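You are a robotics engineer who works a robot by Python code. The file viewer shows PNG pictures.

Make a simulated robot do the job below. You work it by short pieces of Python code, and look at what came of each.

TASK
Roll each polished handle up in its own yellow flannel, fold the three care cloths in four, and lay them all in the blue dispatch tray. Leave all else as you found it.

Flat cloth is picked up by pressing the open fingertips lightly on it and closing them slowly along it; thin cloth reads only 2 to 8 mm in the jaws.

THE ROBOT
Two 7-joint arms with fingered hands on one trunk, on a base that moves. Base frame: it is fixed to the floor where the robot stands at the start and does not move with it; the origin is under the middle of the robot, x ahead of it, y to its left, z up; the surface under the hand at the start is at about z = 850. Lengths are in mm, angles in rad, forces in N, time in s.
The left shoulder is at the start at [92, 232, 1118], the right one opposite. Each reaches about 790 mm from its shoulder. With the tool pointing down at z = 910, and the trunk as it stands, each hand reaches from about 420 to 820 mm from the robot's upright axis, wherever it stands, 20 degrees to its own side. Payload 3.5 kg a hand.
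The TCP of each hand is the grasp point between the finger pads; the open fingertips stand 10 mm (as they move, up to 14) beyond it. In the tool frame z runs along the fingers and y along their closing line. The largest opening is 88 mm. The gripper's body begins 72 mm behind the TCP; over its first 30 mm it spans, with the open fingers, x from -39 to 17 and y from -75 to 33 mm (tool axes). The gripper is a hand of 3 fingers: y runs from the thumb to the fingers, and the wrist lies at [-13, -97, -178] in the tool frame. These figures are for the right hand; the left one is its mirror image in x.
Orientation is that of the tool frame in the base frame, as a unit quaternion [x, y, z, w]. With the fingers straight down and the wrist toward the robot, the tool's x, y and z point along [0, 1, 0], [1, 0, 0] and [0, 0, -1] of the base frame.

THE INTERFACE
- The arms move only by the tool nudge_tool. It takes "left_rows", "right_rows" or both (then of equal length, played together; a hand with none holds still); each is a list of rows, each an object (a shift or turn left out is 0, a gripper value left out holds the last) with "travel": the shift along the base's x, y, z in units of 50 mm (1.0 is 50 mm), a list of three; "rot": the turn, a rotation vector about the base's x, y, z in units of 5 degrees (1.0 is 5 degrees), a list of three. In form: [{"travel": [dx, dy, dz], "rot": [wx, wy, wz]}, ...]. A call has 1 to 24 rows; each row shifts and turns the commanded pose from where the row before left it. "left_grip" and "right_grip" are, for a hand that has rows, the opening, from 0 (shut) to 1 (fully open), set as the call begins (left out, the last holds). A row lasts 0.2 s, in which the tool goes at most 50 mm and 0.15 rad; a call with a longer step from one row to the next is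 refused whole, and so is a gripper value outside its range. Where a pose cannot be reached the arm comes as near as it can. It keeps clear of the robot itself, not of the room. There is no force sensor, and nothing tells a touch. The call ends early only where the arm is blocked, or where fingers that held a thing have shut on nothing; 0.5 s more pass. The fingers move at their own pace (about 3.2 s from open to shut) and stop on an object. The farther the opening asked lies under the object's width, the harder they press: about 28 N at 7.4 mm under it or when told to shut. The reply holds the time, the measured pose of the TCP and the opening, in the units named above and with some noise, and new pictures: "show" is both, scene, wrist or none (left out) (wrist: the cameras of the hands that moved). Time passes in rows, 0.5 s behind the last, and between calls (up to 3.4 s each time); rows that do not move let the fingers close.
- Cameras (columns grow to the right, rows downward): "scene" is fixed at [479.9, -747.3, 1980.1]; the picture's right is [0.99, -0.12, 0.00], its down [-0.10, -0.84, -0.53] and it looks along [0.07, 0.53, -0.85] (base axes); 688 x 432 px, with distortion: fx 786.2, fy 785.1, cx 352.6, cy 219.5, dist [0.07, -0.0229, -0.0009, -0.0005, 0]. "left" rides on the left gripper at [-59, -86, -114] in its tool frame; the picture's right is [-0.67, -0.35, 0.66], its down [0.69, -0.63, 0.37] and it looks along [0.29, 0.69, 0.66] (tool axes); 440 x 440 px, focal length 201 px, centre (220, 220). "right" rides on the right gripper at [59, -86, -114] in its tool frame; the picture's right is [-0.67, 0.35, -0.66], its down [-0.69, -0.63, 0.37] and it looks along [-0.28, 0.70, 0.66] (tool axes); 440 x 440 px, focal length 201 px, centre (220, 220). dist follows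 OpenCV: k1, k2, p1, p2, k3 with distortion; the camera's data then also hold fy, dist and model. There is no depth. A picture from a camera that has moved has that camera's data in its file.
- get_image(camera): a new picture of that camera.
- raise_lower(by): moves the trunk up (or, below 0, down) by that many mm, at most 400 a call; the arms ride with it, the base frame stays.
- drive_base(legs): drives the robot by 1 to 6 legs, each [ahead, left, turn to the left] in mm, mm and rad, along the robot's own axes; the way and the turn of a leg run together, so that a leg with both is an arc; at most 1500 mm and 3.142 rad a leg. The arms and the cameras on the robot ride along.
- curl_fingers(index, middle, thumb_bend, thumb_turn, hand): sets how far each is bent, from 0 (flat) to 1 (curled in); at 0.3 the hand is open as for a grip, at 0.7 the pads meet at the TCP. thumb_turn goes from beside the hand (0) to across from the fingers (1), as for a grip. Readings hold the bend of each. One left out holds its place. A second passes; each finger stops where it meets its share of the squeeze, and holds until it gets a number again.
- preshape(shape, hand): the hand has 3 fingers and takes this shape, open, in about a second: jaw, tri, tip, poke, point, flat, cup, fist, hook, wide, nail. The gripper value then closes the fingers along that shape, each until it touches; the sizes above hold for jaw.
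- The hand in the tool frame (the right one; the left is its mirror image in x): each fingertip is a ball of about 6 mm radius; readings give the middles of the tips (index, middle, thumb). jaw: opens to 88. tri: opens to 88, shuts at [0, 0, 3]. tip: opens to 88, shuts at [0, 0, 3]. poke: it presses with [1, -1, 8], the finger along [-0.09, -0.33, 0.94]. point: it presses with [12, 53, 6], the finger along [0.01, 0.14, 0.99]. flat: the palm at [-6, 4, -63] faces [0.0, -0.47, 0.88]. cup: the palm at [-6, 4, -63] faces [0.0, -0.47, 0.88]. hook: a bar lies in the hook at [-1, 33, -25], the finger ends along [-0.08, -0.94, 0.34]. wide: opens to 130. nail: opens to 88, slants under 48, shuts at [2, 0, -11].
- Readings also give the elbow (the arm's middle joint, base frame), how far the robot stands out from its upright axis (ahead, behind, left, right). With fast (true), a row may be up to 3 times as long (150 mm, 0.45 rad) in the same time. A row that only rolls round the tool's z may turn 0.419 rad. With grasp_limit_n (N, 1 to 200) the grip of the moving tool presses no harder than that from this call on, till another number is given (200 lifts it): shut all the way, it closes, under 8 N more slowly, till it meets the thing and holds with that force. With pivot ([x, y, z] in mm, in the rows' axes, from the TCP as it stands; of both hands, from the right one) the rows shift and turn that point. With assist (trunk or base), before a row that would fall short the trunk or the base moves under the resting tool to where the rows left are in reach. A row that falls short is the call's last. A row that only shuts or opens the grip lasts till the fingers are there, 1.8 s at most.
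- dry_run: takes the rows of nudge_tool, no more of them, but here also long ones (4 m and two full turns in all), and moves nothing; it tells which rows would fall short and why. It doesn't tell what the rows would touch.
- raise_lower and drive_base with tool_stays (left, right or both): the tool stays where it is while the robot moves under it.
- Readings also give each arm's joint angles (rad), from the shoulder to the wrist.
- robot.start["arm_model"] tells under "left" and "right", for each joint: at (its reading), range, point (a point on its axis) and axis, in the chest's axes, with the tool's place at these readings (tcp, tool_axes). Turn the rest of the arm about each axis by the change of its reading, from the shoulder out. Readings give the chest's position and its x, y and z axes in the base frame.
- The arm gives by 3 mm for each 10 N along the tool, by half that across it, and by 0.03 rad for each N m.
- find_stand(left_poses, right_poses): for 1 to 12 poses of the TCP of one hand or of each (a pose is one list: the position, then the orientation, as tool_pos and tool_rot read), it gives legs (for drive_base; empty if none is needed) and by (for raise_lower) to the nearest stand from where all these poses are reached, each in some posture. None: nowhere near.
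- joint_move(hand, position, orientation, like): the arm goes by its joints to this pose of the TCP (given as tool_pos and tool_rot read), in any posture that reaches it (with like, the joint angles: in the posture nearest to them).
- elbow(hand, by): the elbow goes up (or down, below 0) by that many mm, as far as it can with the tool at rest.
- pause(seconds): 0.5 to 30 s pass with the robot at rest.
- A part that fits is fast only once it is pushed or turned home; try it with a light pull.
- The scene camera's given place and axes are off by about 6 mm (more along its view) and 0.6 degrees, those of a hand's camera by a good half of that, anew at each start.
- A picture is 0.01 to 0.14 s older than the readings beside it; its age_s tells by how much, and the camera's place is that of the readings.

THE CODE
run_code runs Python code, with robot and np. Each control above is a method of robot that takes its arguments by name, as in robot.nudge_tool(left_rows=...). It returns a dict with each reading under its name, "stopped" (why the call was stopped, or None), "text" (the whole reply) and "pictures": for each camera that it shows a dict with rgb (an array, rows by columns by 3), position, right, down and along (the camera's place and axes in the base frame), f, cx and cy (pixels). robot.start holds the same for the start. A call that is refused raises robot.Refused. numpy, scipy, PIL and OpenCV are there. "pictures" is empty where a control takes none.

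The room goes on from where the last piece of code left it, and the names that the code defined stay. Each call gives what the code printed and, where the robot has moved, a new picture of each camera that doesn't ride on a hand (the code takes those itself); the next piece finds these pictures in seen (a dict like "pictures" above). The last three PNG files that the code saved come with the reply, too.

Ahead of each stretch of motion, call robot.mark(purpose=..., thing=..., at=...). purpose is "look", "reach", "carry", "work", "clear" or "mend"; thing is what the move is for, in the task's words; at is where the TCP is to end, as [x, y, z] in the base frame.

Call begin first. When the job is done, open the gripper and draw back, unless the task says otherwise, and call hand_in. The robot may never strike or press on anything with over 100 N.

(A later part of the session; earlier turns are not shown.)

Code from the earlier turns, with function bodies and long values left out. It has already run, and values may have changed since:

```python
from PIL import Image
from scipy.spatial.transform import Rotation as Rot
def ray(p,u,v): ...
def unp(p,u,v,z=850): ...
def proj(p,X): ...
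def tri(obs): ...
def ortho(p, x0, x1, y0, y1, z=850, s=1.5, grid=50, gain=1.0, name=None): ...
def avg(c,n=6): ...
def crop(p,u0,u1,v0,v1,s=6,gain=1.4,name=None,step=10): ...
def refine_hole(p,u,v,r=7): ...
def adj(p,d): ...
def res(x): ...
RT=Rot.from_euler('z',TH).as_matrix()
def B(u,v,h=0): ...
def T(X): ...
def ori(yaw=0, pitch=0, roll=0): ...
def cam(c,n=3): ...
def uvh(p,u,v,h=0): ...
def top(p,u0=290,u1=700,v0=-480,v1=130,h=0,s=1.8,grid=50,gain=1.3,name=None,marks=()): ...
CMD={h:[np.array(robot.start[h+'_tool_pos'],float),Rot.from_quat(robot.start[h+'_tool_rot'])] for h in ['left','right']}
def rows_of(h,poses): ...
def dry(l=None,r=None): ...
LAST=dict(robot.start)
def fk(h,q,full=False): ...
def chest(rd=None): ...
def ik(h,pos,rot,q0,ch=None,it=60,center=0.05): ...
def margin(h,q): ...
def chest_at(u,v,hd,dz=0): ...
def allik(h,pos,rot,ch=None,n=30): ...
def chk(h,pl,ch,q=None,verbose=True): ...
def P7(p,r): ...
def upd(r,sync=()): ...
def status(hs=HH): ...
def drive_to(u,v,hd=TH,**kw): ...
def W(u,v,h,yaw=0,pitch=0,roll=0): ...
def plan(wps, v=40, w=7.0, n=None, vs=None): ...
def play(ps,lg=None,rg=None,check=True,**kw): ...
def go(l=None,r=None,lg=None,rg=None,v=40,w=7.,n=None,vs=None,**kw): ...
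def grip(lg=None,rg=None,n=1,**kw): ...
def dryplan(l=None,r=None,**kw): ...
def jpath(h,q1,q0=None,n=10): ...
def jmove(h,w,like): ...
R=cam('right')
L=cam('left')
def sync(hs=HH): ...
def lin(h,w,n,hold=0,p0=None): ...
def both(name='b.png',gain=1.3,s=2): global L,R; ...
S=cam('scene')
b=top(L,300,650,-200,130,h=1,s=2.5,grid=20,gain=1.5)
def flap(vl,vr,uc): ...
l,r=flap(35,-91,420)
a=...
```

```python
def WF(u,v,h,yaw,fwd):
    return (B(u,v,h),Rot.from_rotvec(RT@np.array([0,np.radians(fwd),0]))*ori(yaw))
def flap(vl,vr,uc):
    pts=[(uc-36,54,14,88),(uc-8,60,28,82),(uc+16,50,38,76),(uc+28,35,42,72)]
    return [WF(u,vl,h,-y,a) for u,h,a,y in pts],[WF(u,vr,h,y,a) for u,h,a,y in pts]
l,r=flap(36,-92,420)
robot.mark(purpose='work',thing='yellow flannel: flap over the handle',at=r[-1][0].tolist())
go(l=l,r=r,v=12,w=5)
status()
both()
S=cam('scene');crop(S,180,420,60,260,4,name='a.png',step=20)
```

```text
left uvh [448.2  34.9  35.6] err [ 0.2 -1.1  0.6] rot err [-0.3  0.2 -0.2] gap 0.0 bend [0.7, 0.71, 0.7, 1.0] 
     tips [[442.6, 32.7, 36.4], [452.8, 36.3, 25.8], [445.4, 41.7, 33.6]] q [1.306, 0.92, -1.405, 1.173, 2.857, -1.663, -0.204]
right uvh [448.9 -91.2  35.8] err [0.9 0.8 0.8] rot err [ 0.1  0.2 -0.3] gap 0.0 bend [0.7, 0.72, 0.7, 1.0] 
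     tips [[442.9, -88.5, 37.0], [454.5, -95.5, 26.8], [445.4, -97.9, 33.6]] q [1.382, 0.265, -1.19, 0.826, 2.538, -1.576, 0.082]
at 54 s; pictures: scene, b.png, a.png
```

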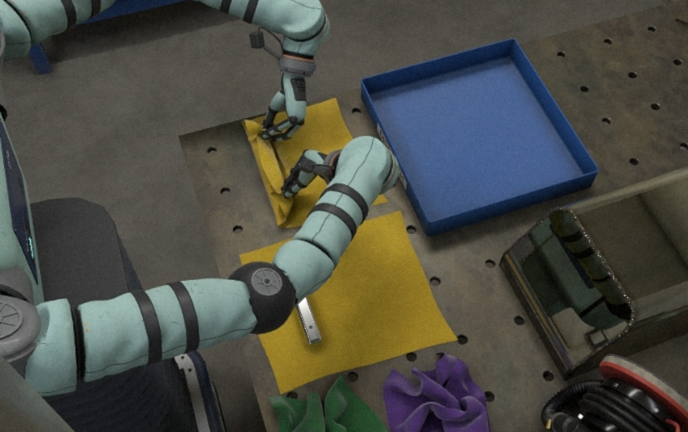

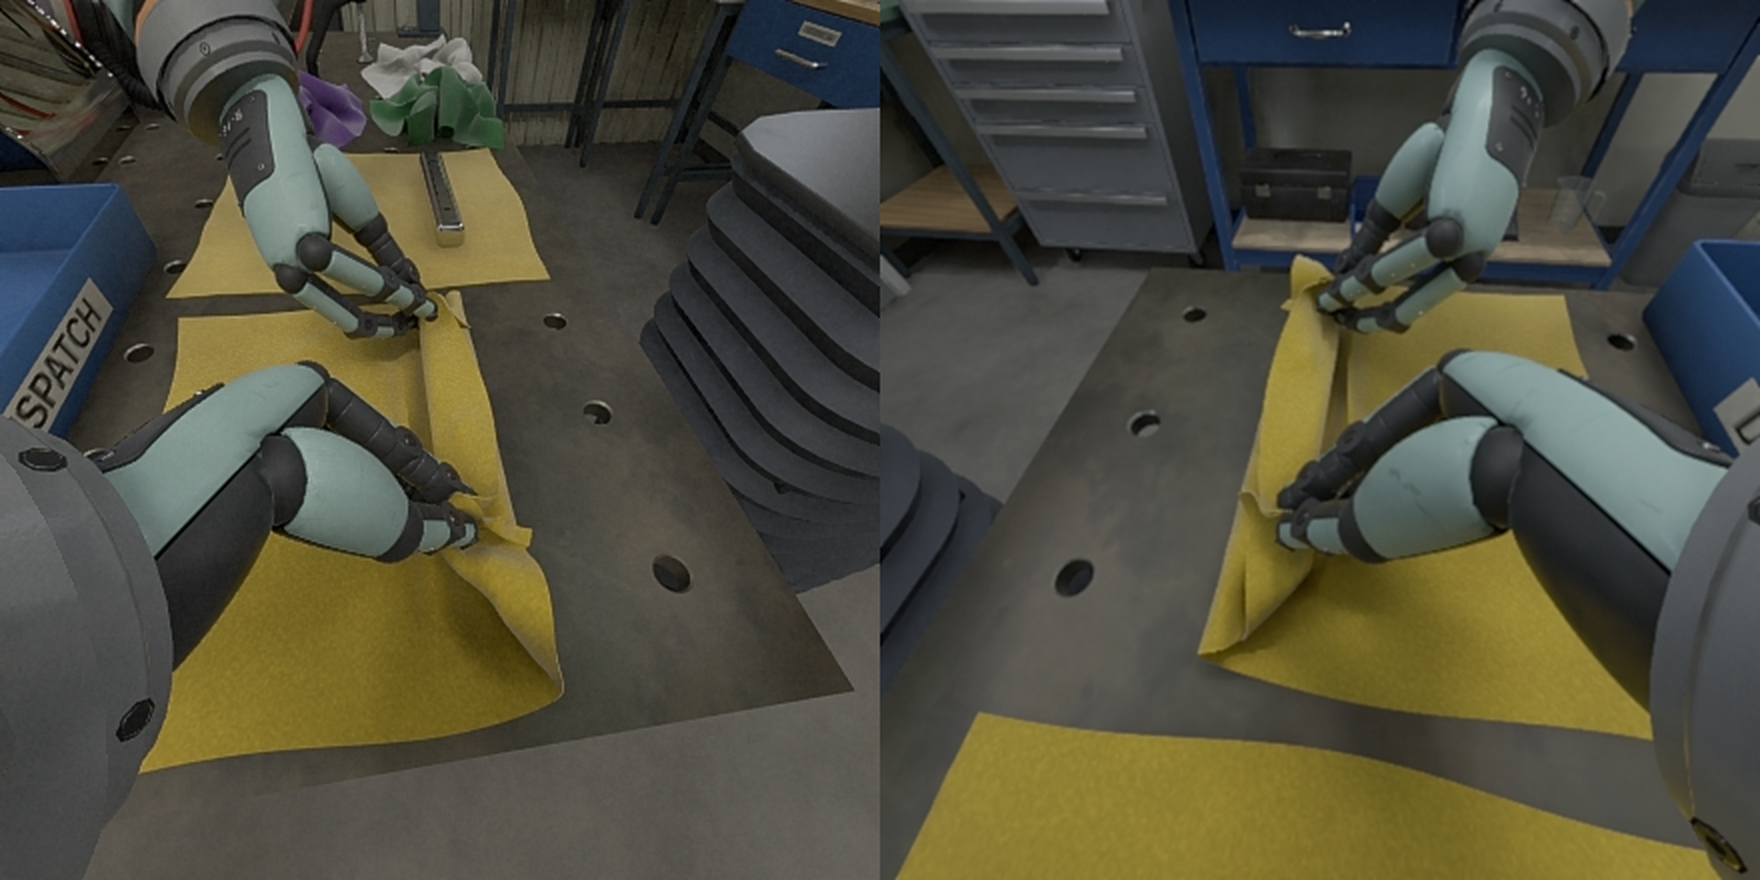

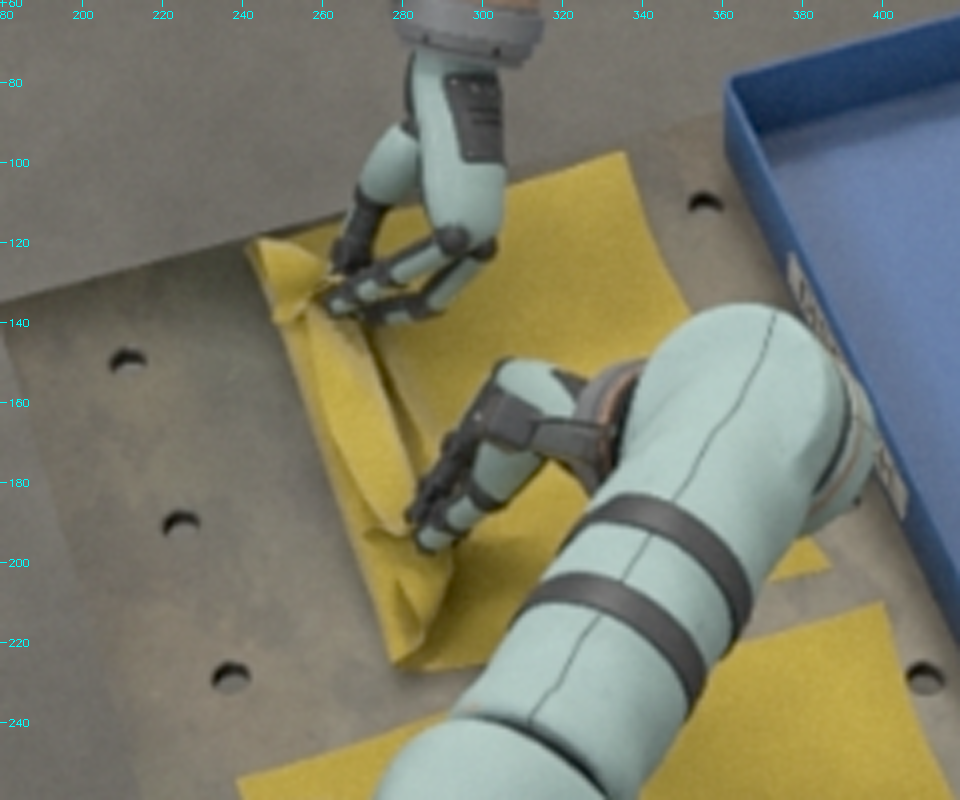

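```python
go(l=[WF(463,37,23,-70,36)],r=[WF(463,-94,23,70,36)],v=6,w=3)
status()
both()
S=cam('scene');top(S,360,640,-200,130,h=20,s=3,grid=20,name='a.png')
```

```text
left uvh [462.8  36.3  23.2] err [-0.2 -0.7  0.2] rot err [-0.3  0.2 -0.1] gap 0.0 bend [0.7, 0.71, 0.7, 1.0] 
     tips [[455.9, 33.8, 23.9], [468.5, 38.0, 14.0], [460.1, 43.0, 21.1]] q [1.216, 0.916, -1.241, 1.199, 2.658, -1.609, -0.187]
right uvh [464.3 -93.   23.4] err [1.3 1.  0.4] rot err [0.3 0.8 0.1] gap 0.0 bend [0.7, 0.72, 0.7, 1.0] 
     tips [[458.2, -90.1, 24.0], [470.6, -97.5, 15.1], [460.9, -99.6, 21.0]] q [1.356, 0.264, -1.134, 0.841, 2.377, -1.518, 0.068]
at 55 s; pictures: scene, b.png, a.png
```

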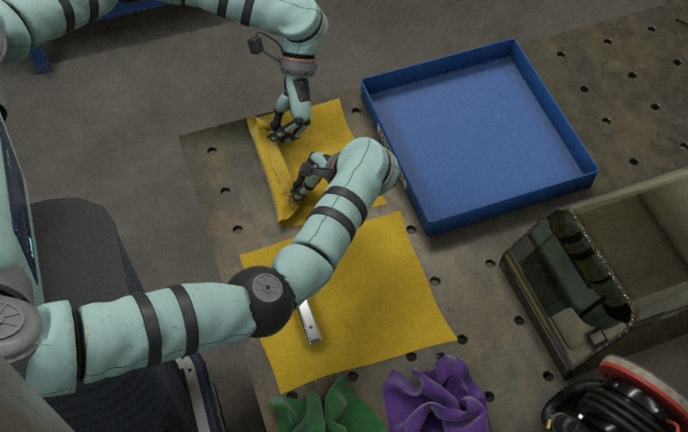

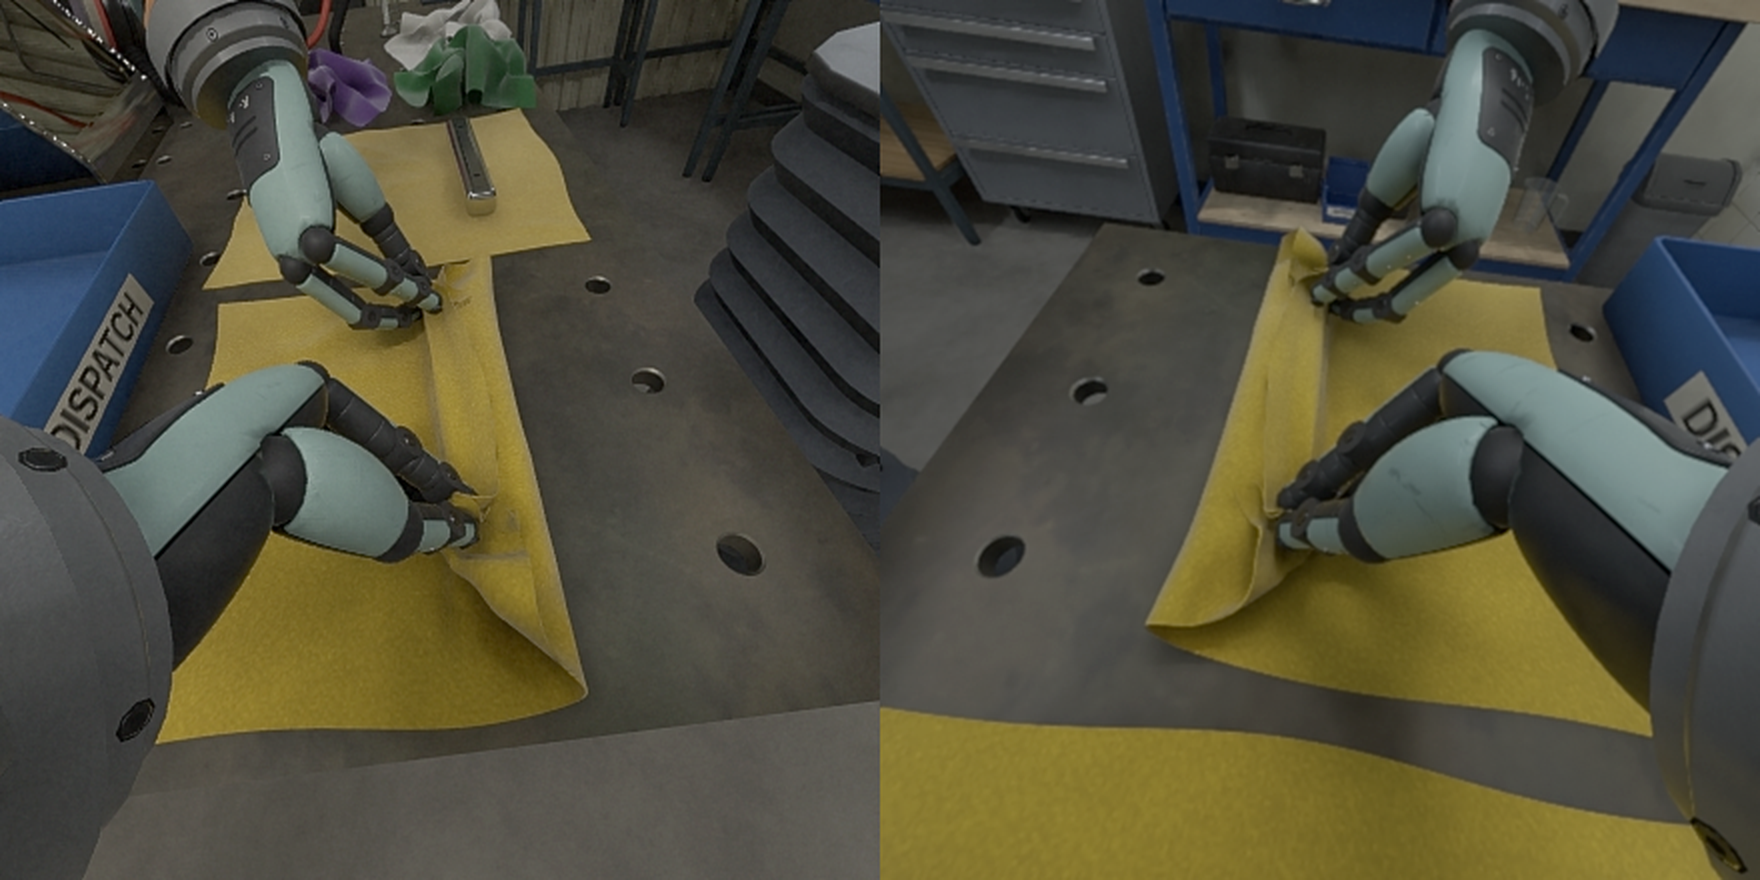

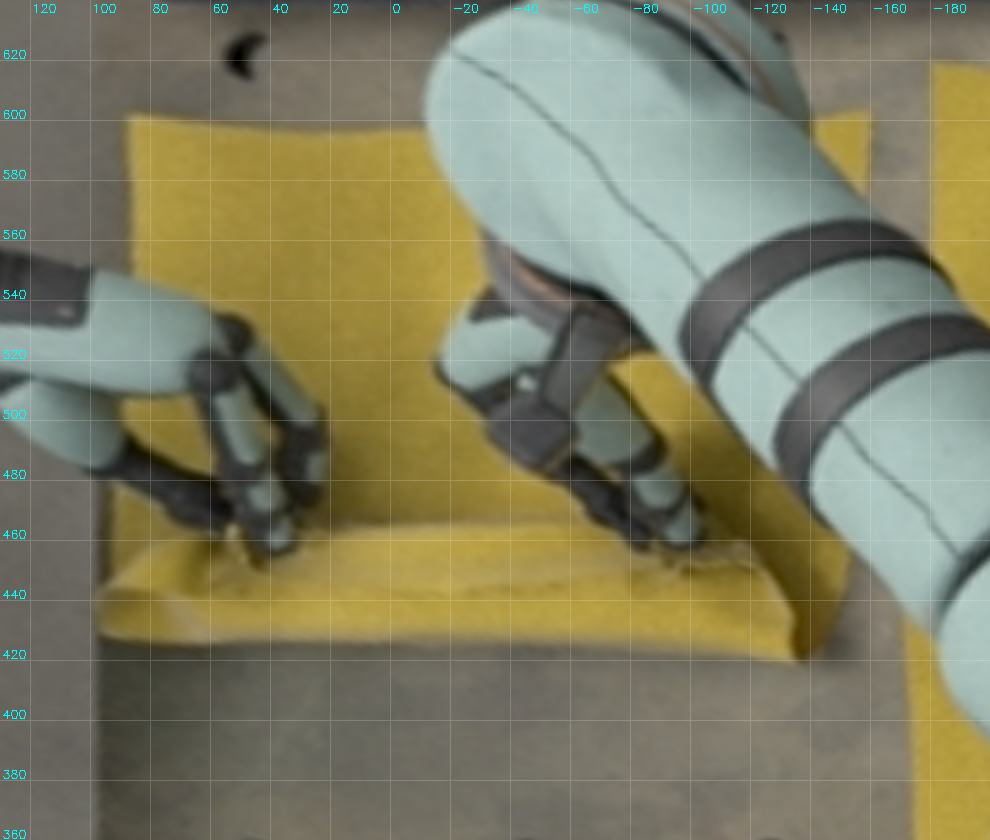

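```python
robot.mark(purpose='clear',thing='yellow flannel',at=B(470,-94,50).tolist())
go(r=[WF(467,-94,22,70,36)],rg=32,n=4)
robot.mark(purpose='reach',thing='handle in the yellow flannel',at=B(438,-30,18).tolist())
go(r=[WF(474,-92,45,66,30),WF(455,-60,65,30,8),W(438,-30,52,0,8)],vs=[12,25,20],w=7)
status()
both()
S=cam('scene');top(S,360,640,-200,130,h=20,s=3,grid=20,name='a.png')
```

```text
left uvh [462.8  36.2  23.7] err [-0.2 -0.8  0.7] rot err [-0.2  0.  -0.1] gap 0.0 bend [0.7, 0.71, 0.7, 1.0] 
     tips [[457.5, 33.4, 24.0], [467.8, 40.3, 16.0], [460.1, 42.9, 21.6]] q [1.218, 0.916, -1.243, 1.203, 2.655, -1.606, -0.188]
right uvh [439.2 -30.   51.8] err [ 1.2 -0.  -0.2] rot err [ 0.3 -0.1  0.1] gap 33.6 bend [0.56, 0.55, 0.53, 1.0] 
     tips [[461.8, -25.3, 51.4], [461.6, -38.5, 52.2], [417.0, -29.4, 46.7]] q [1.765, 0.164, -1.663, 1.606, 1.325, -1.716, 2.524]
at 62 s; pictures: scene, b.png, a.png
```

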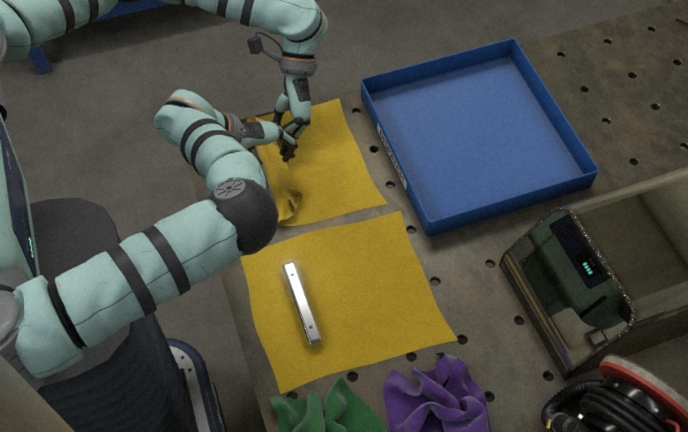

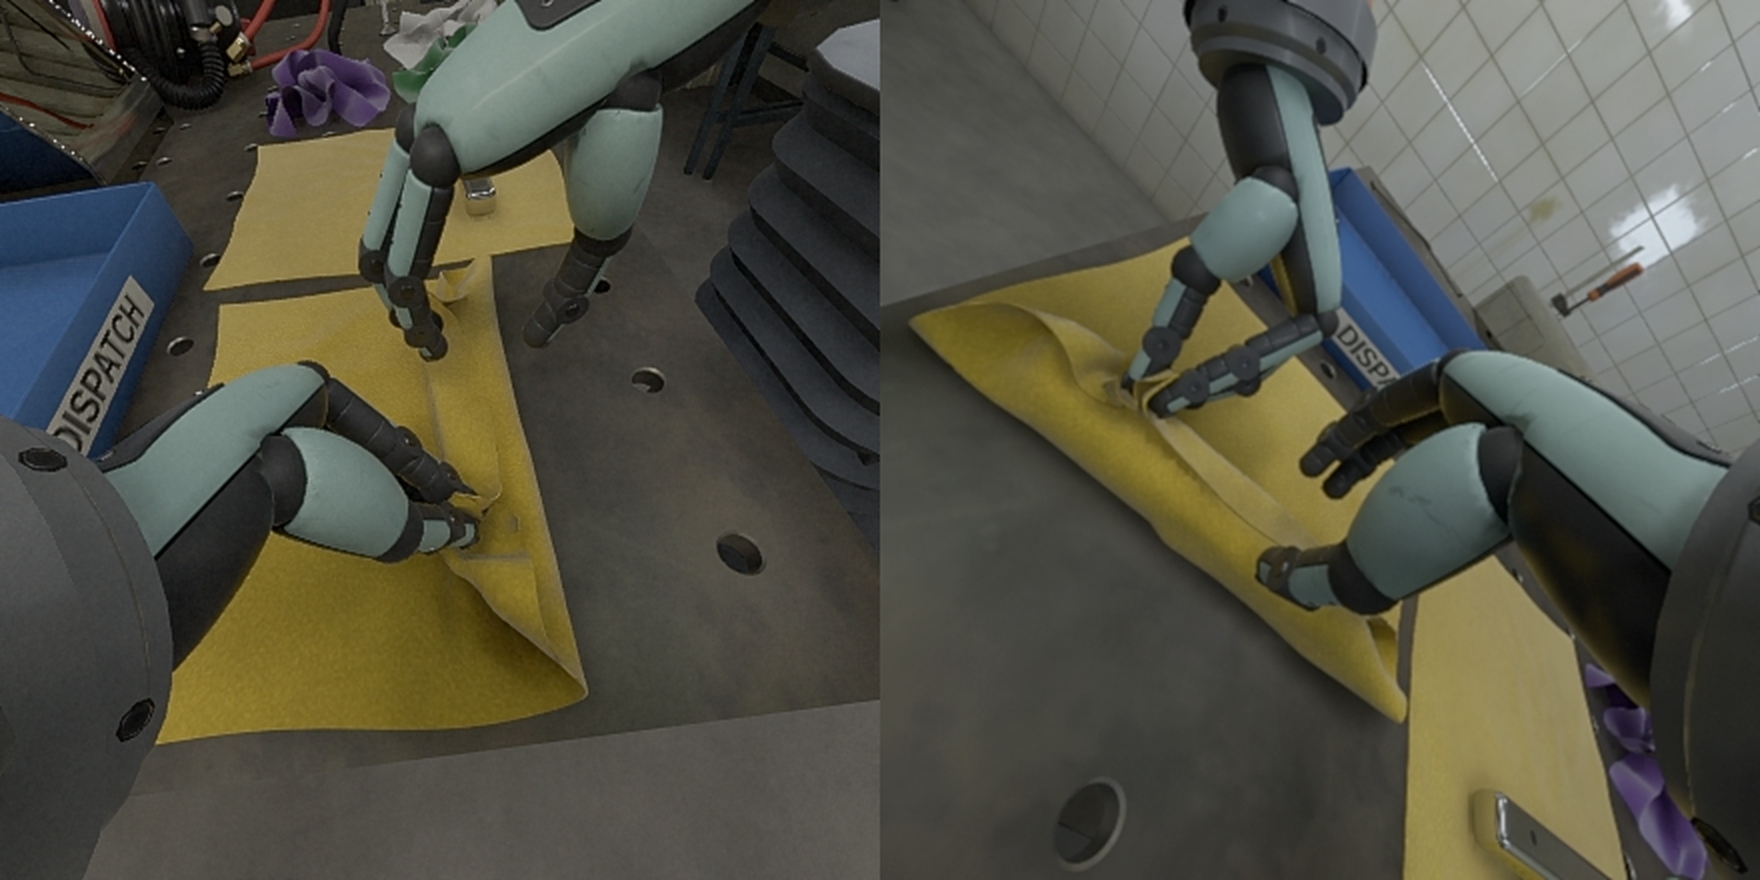

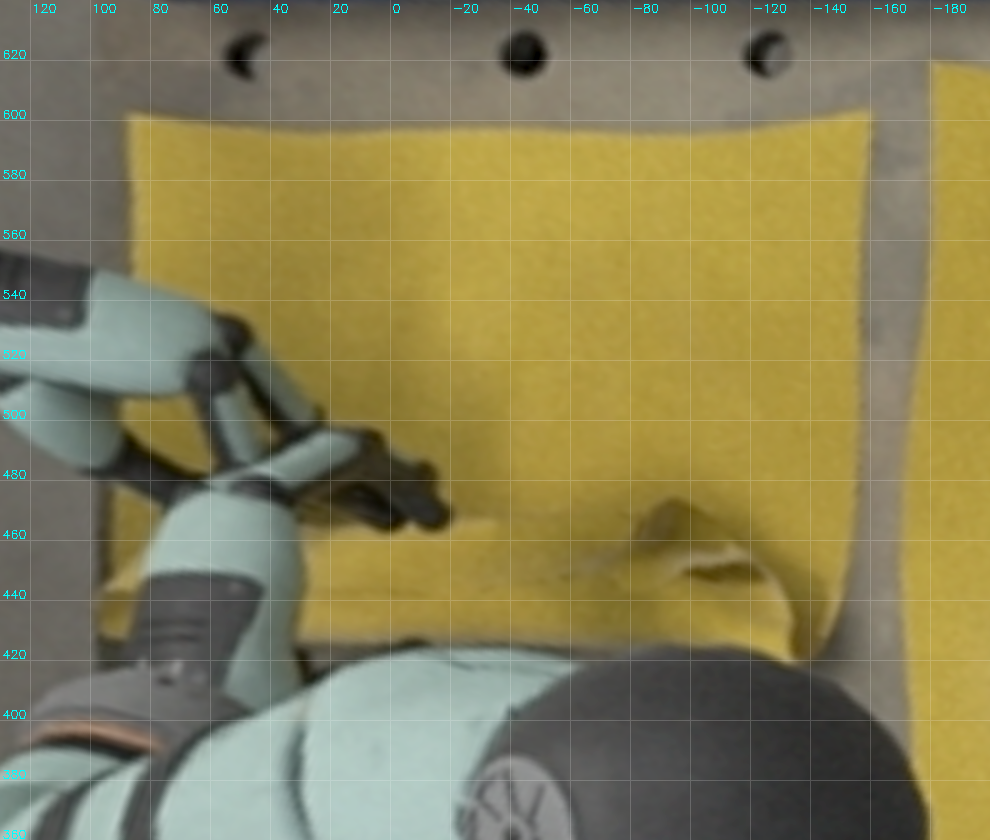

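```python
def WM(u,v,h,pitch,yaw=0):
    r=ori(yaw,pitch);return (B(u,v,h)-r.apply([0,0,3.]),r)
def tips(h):
    p=np.array(LAST[h+'_tool_pos']);r=Rot.from_quat(LAST[h+'_tool_rot'])
    t=np.array([T(p+r.apply(t)) for t in LAST[h+'_fingertips']]);return t[:2].mean(0),t[2]
robot.mark(purpose='reach',thing='handle in the yellow flannel',at=B(438,-28,17).tolist())
go(l=[WF(467,38,22,-70,36)],r=[WM(437,-28,13.5,8)],lg=30,n=6)
status(['right'])
go(l=[WF(478,46,40,-70,34),WF(470,85,55,-70,28)],r=[CMD['right'],CMD['right']],rg=0,n=7,grasp_limit_n=12)
status()
both()
```

```text
right uvh [437.  -28.1  15.8] err [ 0.4 -0.1 -0.7] rot err [0.3 0.  0.1] gap 33.6 bend [0.56, 0.55, 0.53, 1.0] 
     tips [[459.7, -23.4, 15.4], [459.5, -36.6, 16.2], [414.8, -27.5, 10.8]] q [1.696, 0.117, -1.707, 1.55, 1.246, -1.682, 2.529]
left uvh [470.1  84.5  55.3] err [ 0.1 -0.5  0.3] rot err [-0.1  0.2 -0.1] gap 29.6 bend [0.56, 0.56, 0.57, 1.0] 
     tips [[470.1, 63.5, 51.4], [482.7, 67.9, 45.4], [462.8, 104.7, 57.4]] q [1.199, 1.079, -1.168, 1.316, 2.616, -1.585, -0.255]
right uvh [437.  -27.9  16.7] err [0.4 0.1 0.2] rot err [0.3 0.  0.1] gap 18.4 bend [0.64, 0.64, 0.56, 1.0] 
     tips [[449.1, -22.6, 15.5], [449.5, -38.7, 13.7], [413.5, -27.7, 10.6]] q [1.698, 0.119, -1.705, 1.55, 1.248, -1.681, 2.529]
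at 66 s; pictures: scene, b.png
```

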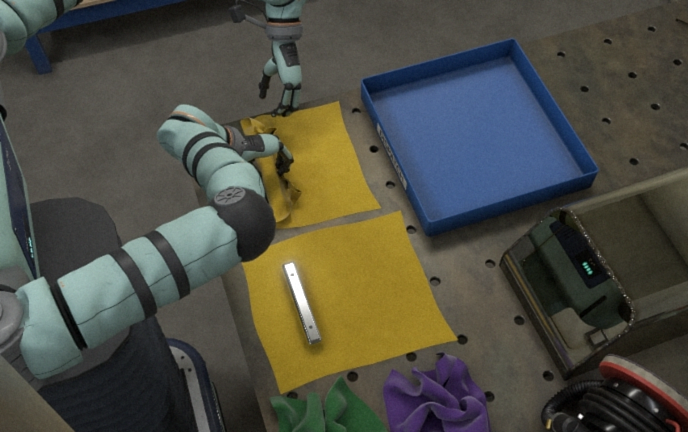

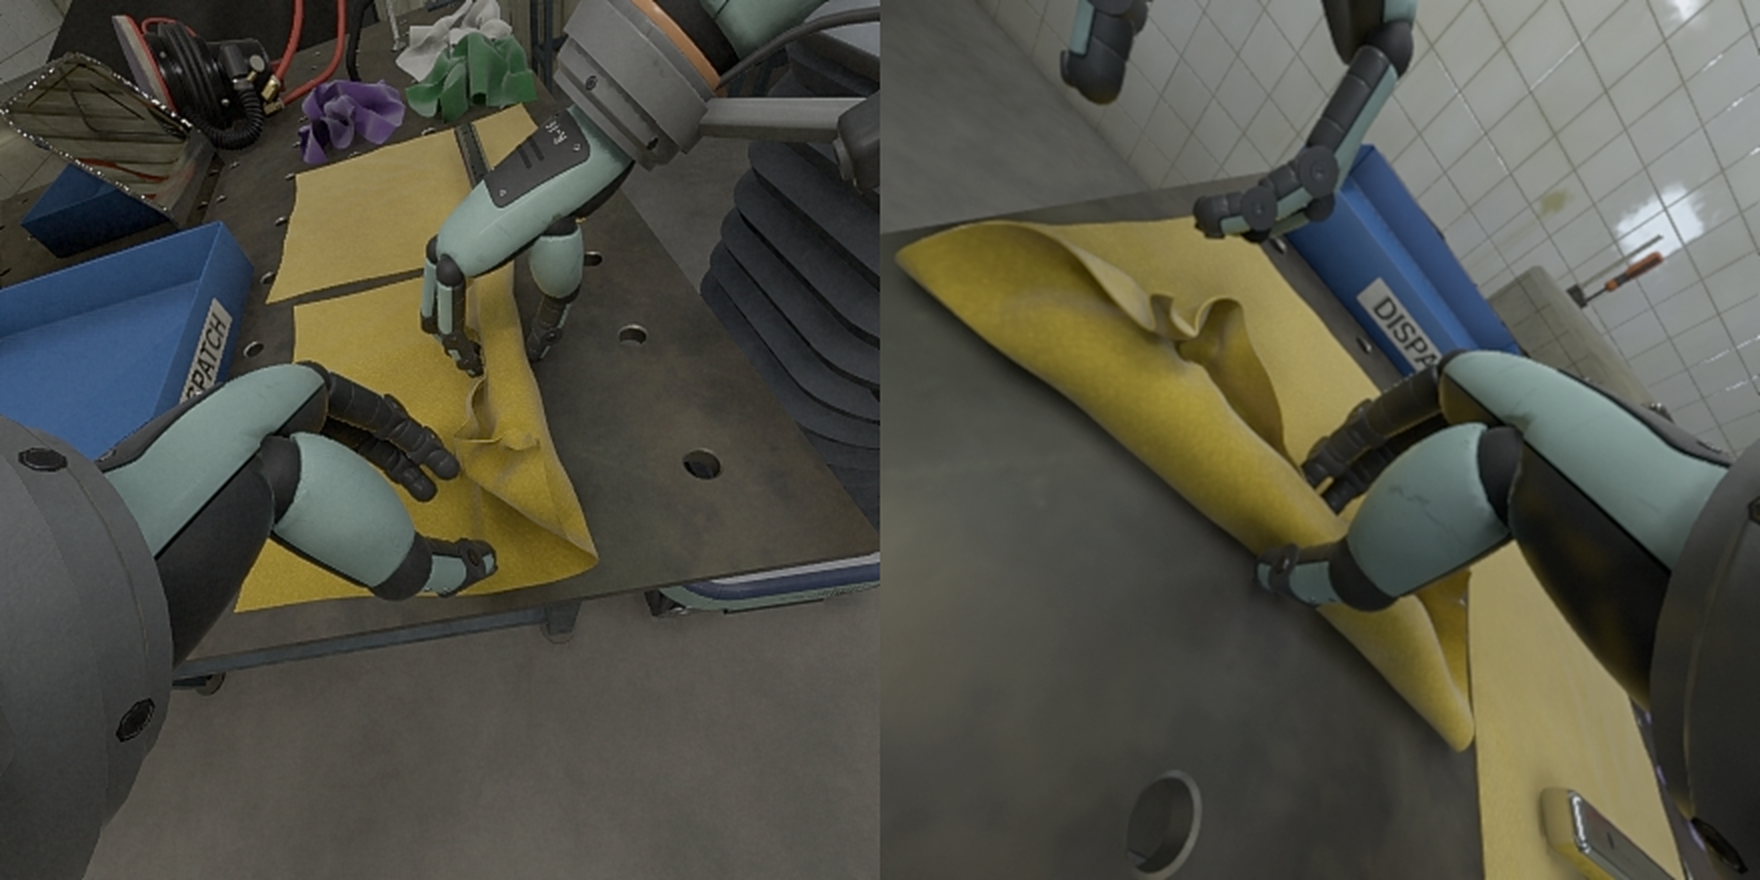

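```python
def tip_path(h,c,phi=44,dx=6,lift=6,n=7):
    p,r=CMD[h];C=B(*c);out=[]
    for s in np.linspace(0,1,n+1)[1:]:
        Q=Rot.from_rotvec(RT@np.array([0,np.radians(phi*s),0]))
        out.append((C+Q.apply(p-C)+RT@np.array([dx*s,0,lift*np.sin(s*np.pi/2)]),Q*r))
    return out
robot.mark(purpose='work',thing='roll the handle up in the yellow flannel',at=B(452,-28,17).tolist())
f,t=tips('right');x0=(f[0]+t[0])/2
play({'right':tip_path('right',(x0,-28,11.5))})
status(['right'])
both('a.png')
go(r=[WM(x0+24,-28,18.5,-22),WM(x0+25,-28,17,-12),WM(x0+20,-28,13.5,8)],rg=37,vs=[4,6,6],w=6)
status(['right'])
both()
```

```text
right uvh [446.1 -28.   17.2] err [ 1.5 -0.  -0.3] rot err [ 0.1  0.1 -0. ] gap 18.2 bend [0.64, 0.64, 0.56, 1.0] 
     tips [[453.9, -22.7, 7.9], [454.3, -37.9, 7.6], [425.0, -27.8, 29.2]] q [1.592, 0.035, -1.388, 0.883, 1.967, -1.662, 1.658]
right uvh [451.8 -28.   16.2] err [ 0.9  0.  -0.3] rot err [ 0.3  0.1 -0.2] gap 37.0 bend [0.53, 0.53, 0.53, 1.0] 
     tips [[477.2, -23.1, 17.2], [476.5, -37.7, 16.1], [427.6, -28.0, 10.6]] q [1.71, 0.117, -1.717, 1.501, 1.243, -1.623, 2.484]
at 70 s; pictures: scene, a.png, b.png
```

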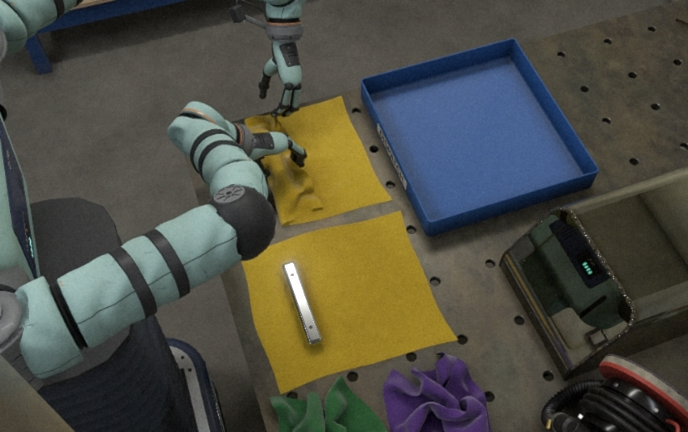

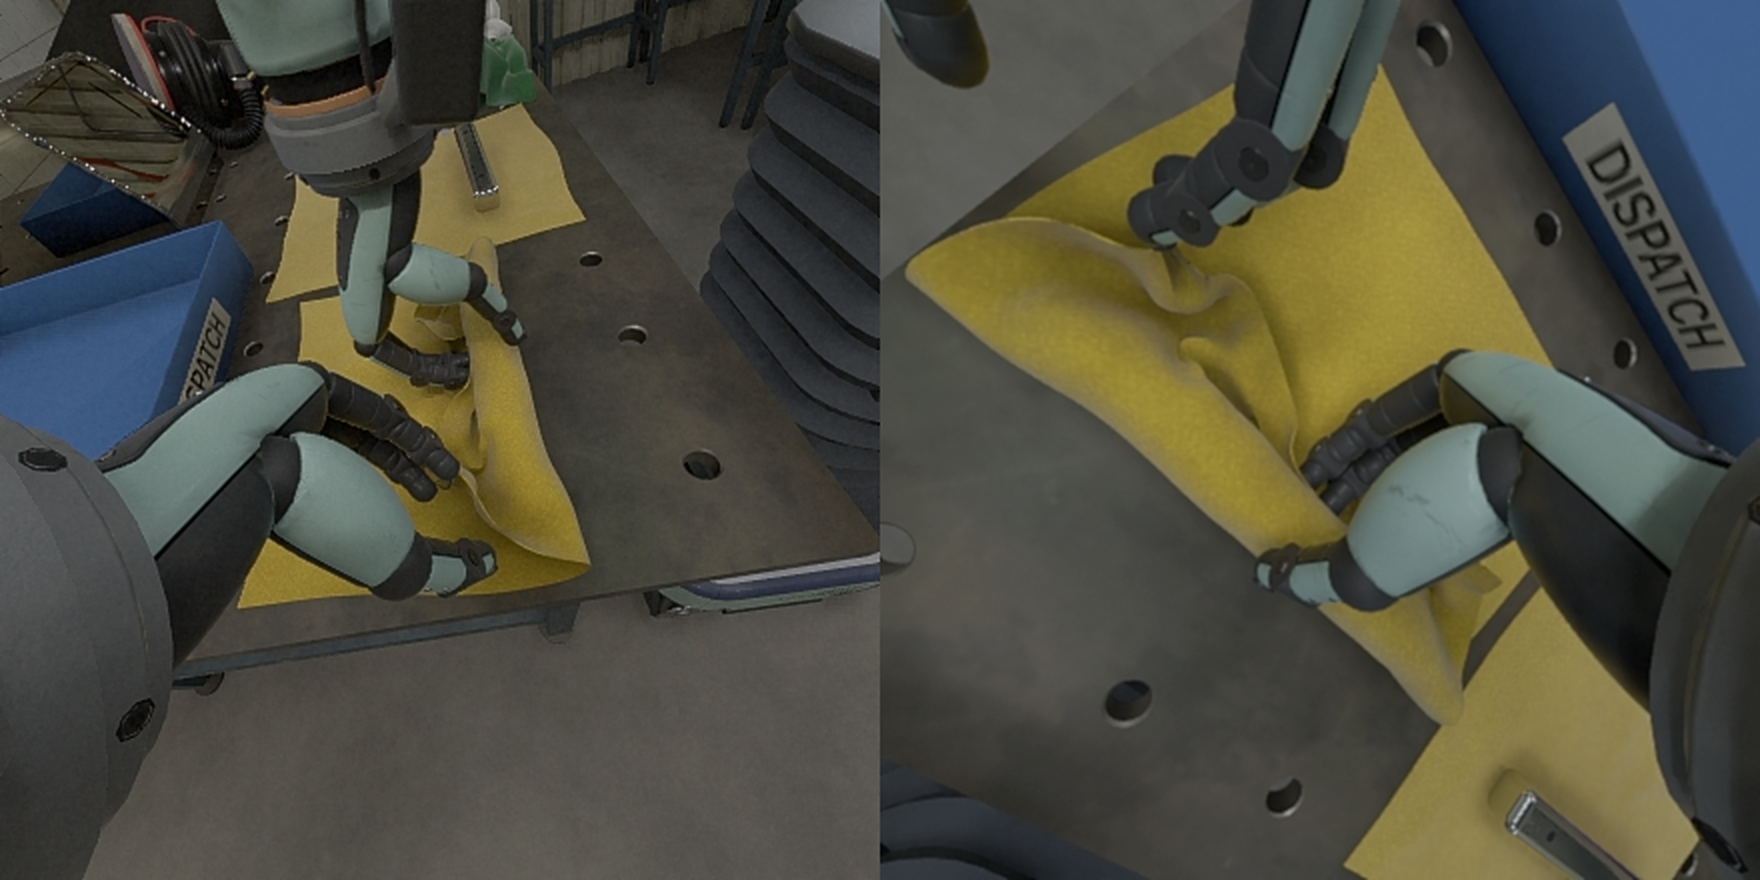

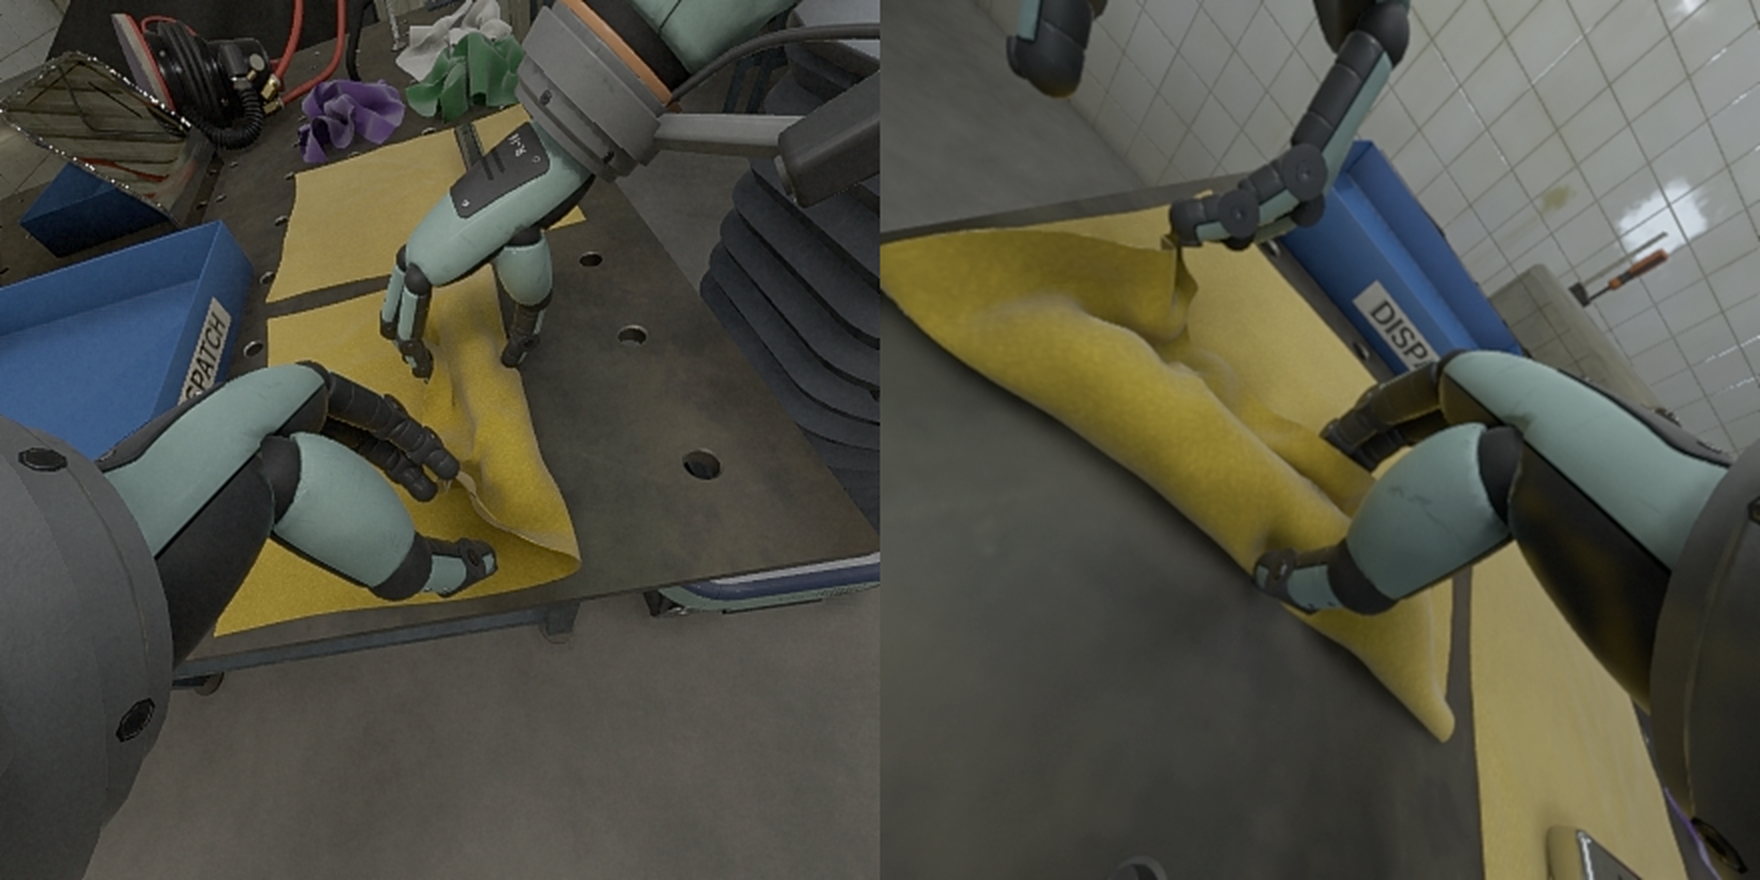

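```python
S=cam('scene')
a=top(S,380,650,-200,130,h=2,s=2.8,grid=20);b=top(L,380,650,-200,130,h=2,s=2.8,grid=20,gain=1.5)
Image.fromarray(np.hstack([a,b])).save('a.png')
crop(L,170,310,110,310,6,gain=1.3,step=20,name='b.png')
crop(R,0,300,90,390,4,gain=1.3,step=20,name='c.png')
```

```text
at 70 s; pictures: a.png, b.png, c.png
```

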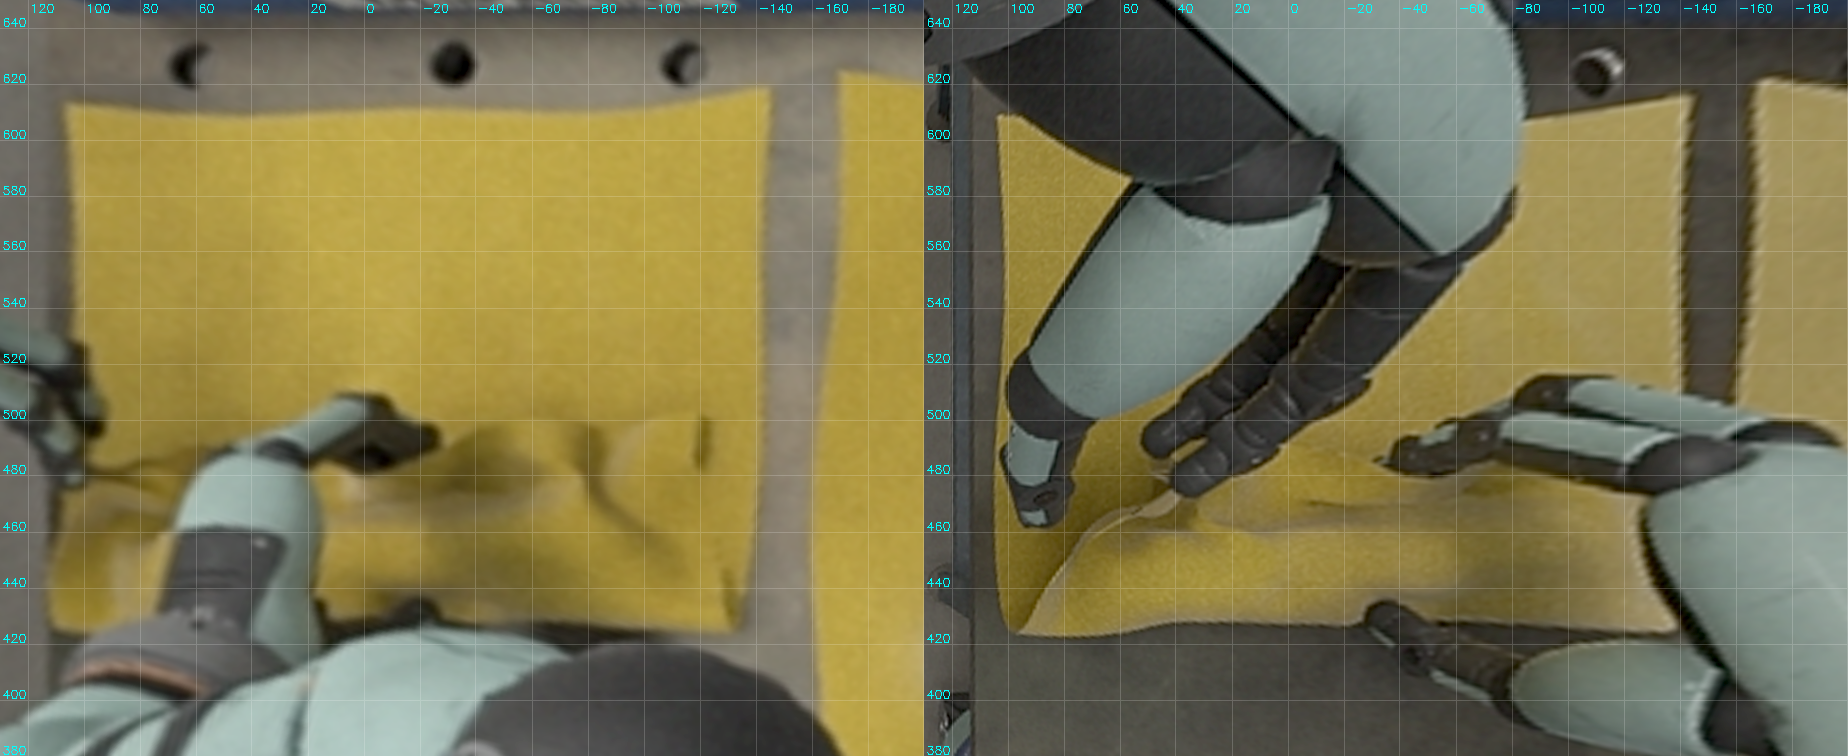

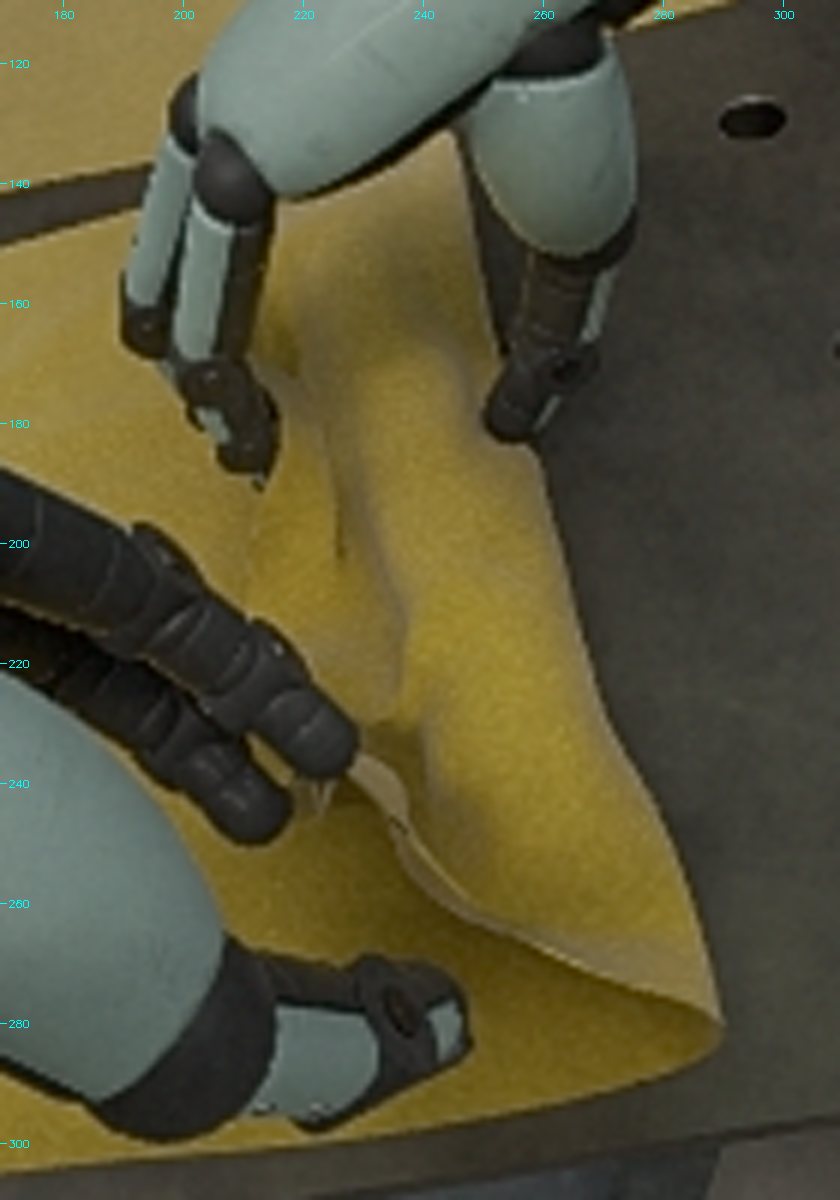

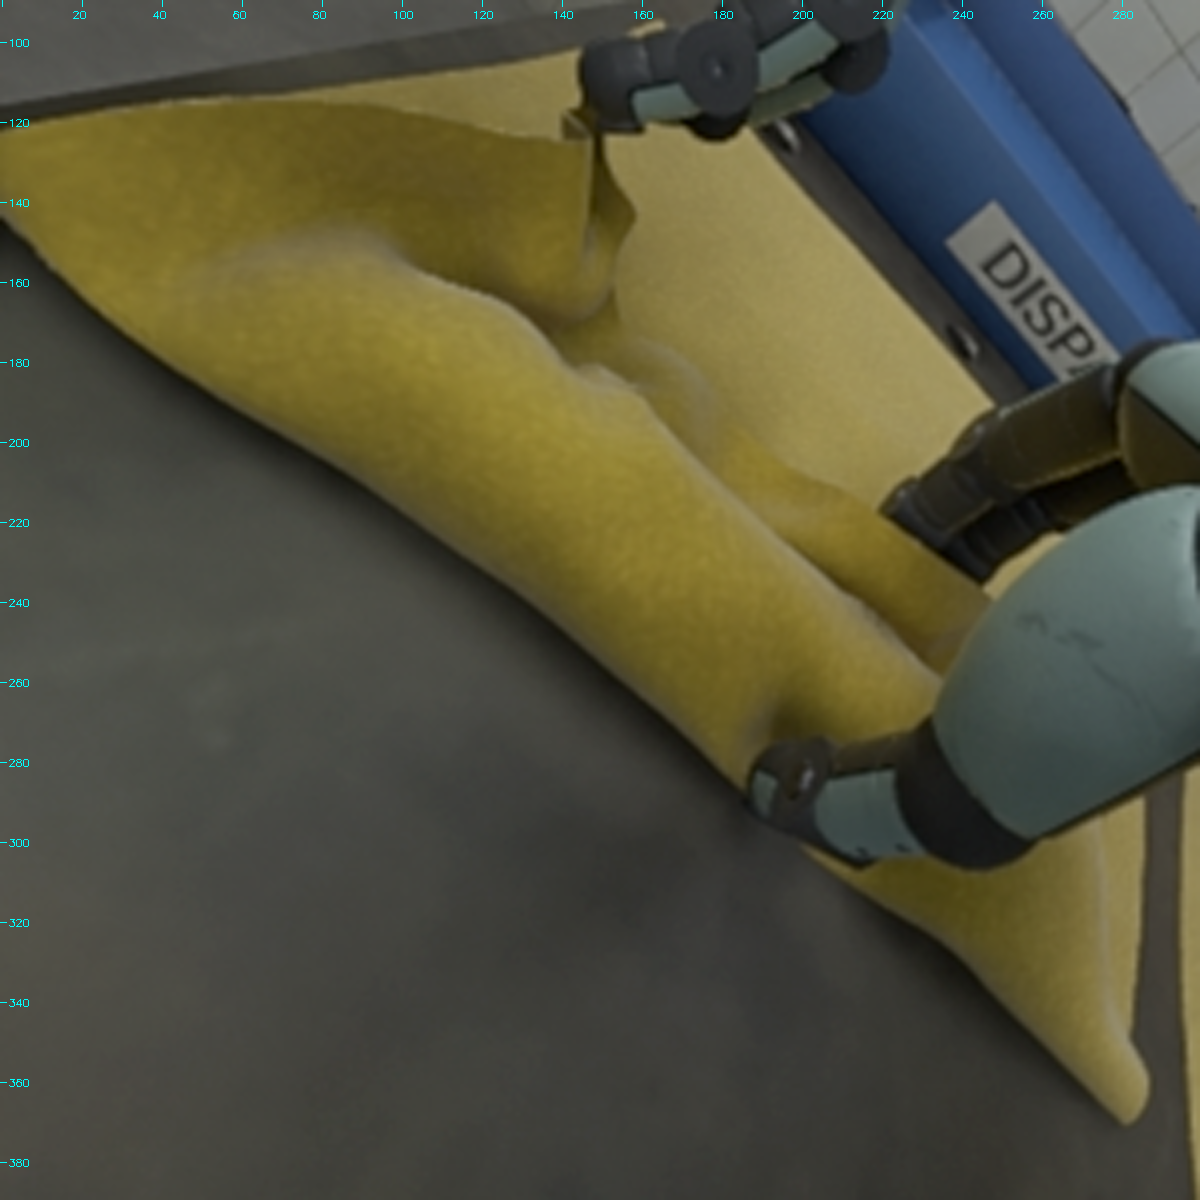

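```python
def WT(u,v,h,pitch,D,yaw=0):
    # pose with the thumb ball at (u,v,h), balls D apart
    r=ori(yaw,pitch);return (B(u,v,h)-r.apply([0,-D/2,3.]),r)
go(r=[WM(449,-26,14.5,9)],rg=0,n=4,grasp_limit_n=12)
status(['right'])
f,t=tips('right');x0=(f[0]+t[0])/2;print(x0)
both('a.png')
play({'right':tip_path('right',(x0,-26,11.5),phi=38,dx=4,lift=7.5,n=6)})
status(['right'])
both()
```

```text
right uvh [449.8 -26.4  17.6] err [ 1.3 -0.4  0.1] rot err [ 0.2  0.1 -0.2] gap 17.9 bend [0.62, 0.61, 0.57, 1.0] 
     tips [[463.3, -21.4, 15.5], [464.6, -36.7, 16.5], [427.6, -26.0, 10.7]] q [1.714, 0.11, -1.723, 1.508, 1.237, -1.642, 2.508]
445.80674173986006
right uvh [457.3 -25.9  21.3] err [ 1.7  0.1 -0.7] rot err [ 0.1  0.3 -0.4] gap 17.0 bend [0.63, 0.62, 0.58, 1.0] 
     tips [[466.6, -20.8, 11.3], [467.5, -34.5, 10.6], [437.0, -25.9, 29.3]] q [1.627, 0.066, -1.445, 0.972, 1.878, -1.578, 1.717]
at 73 s; pictures: scene, a.png, b.png
```

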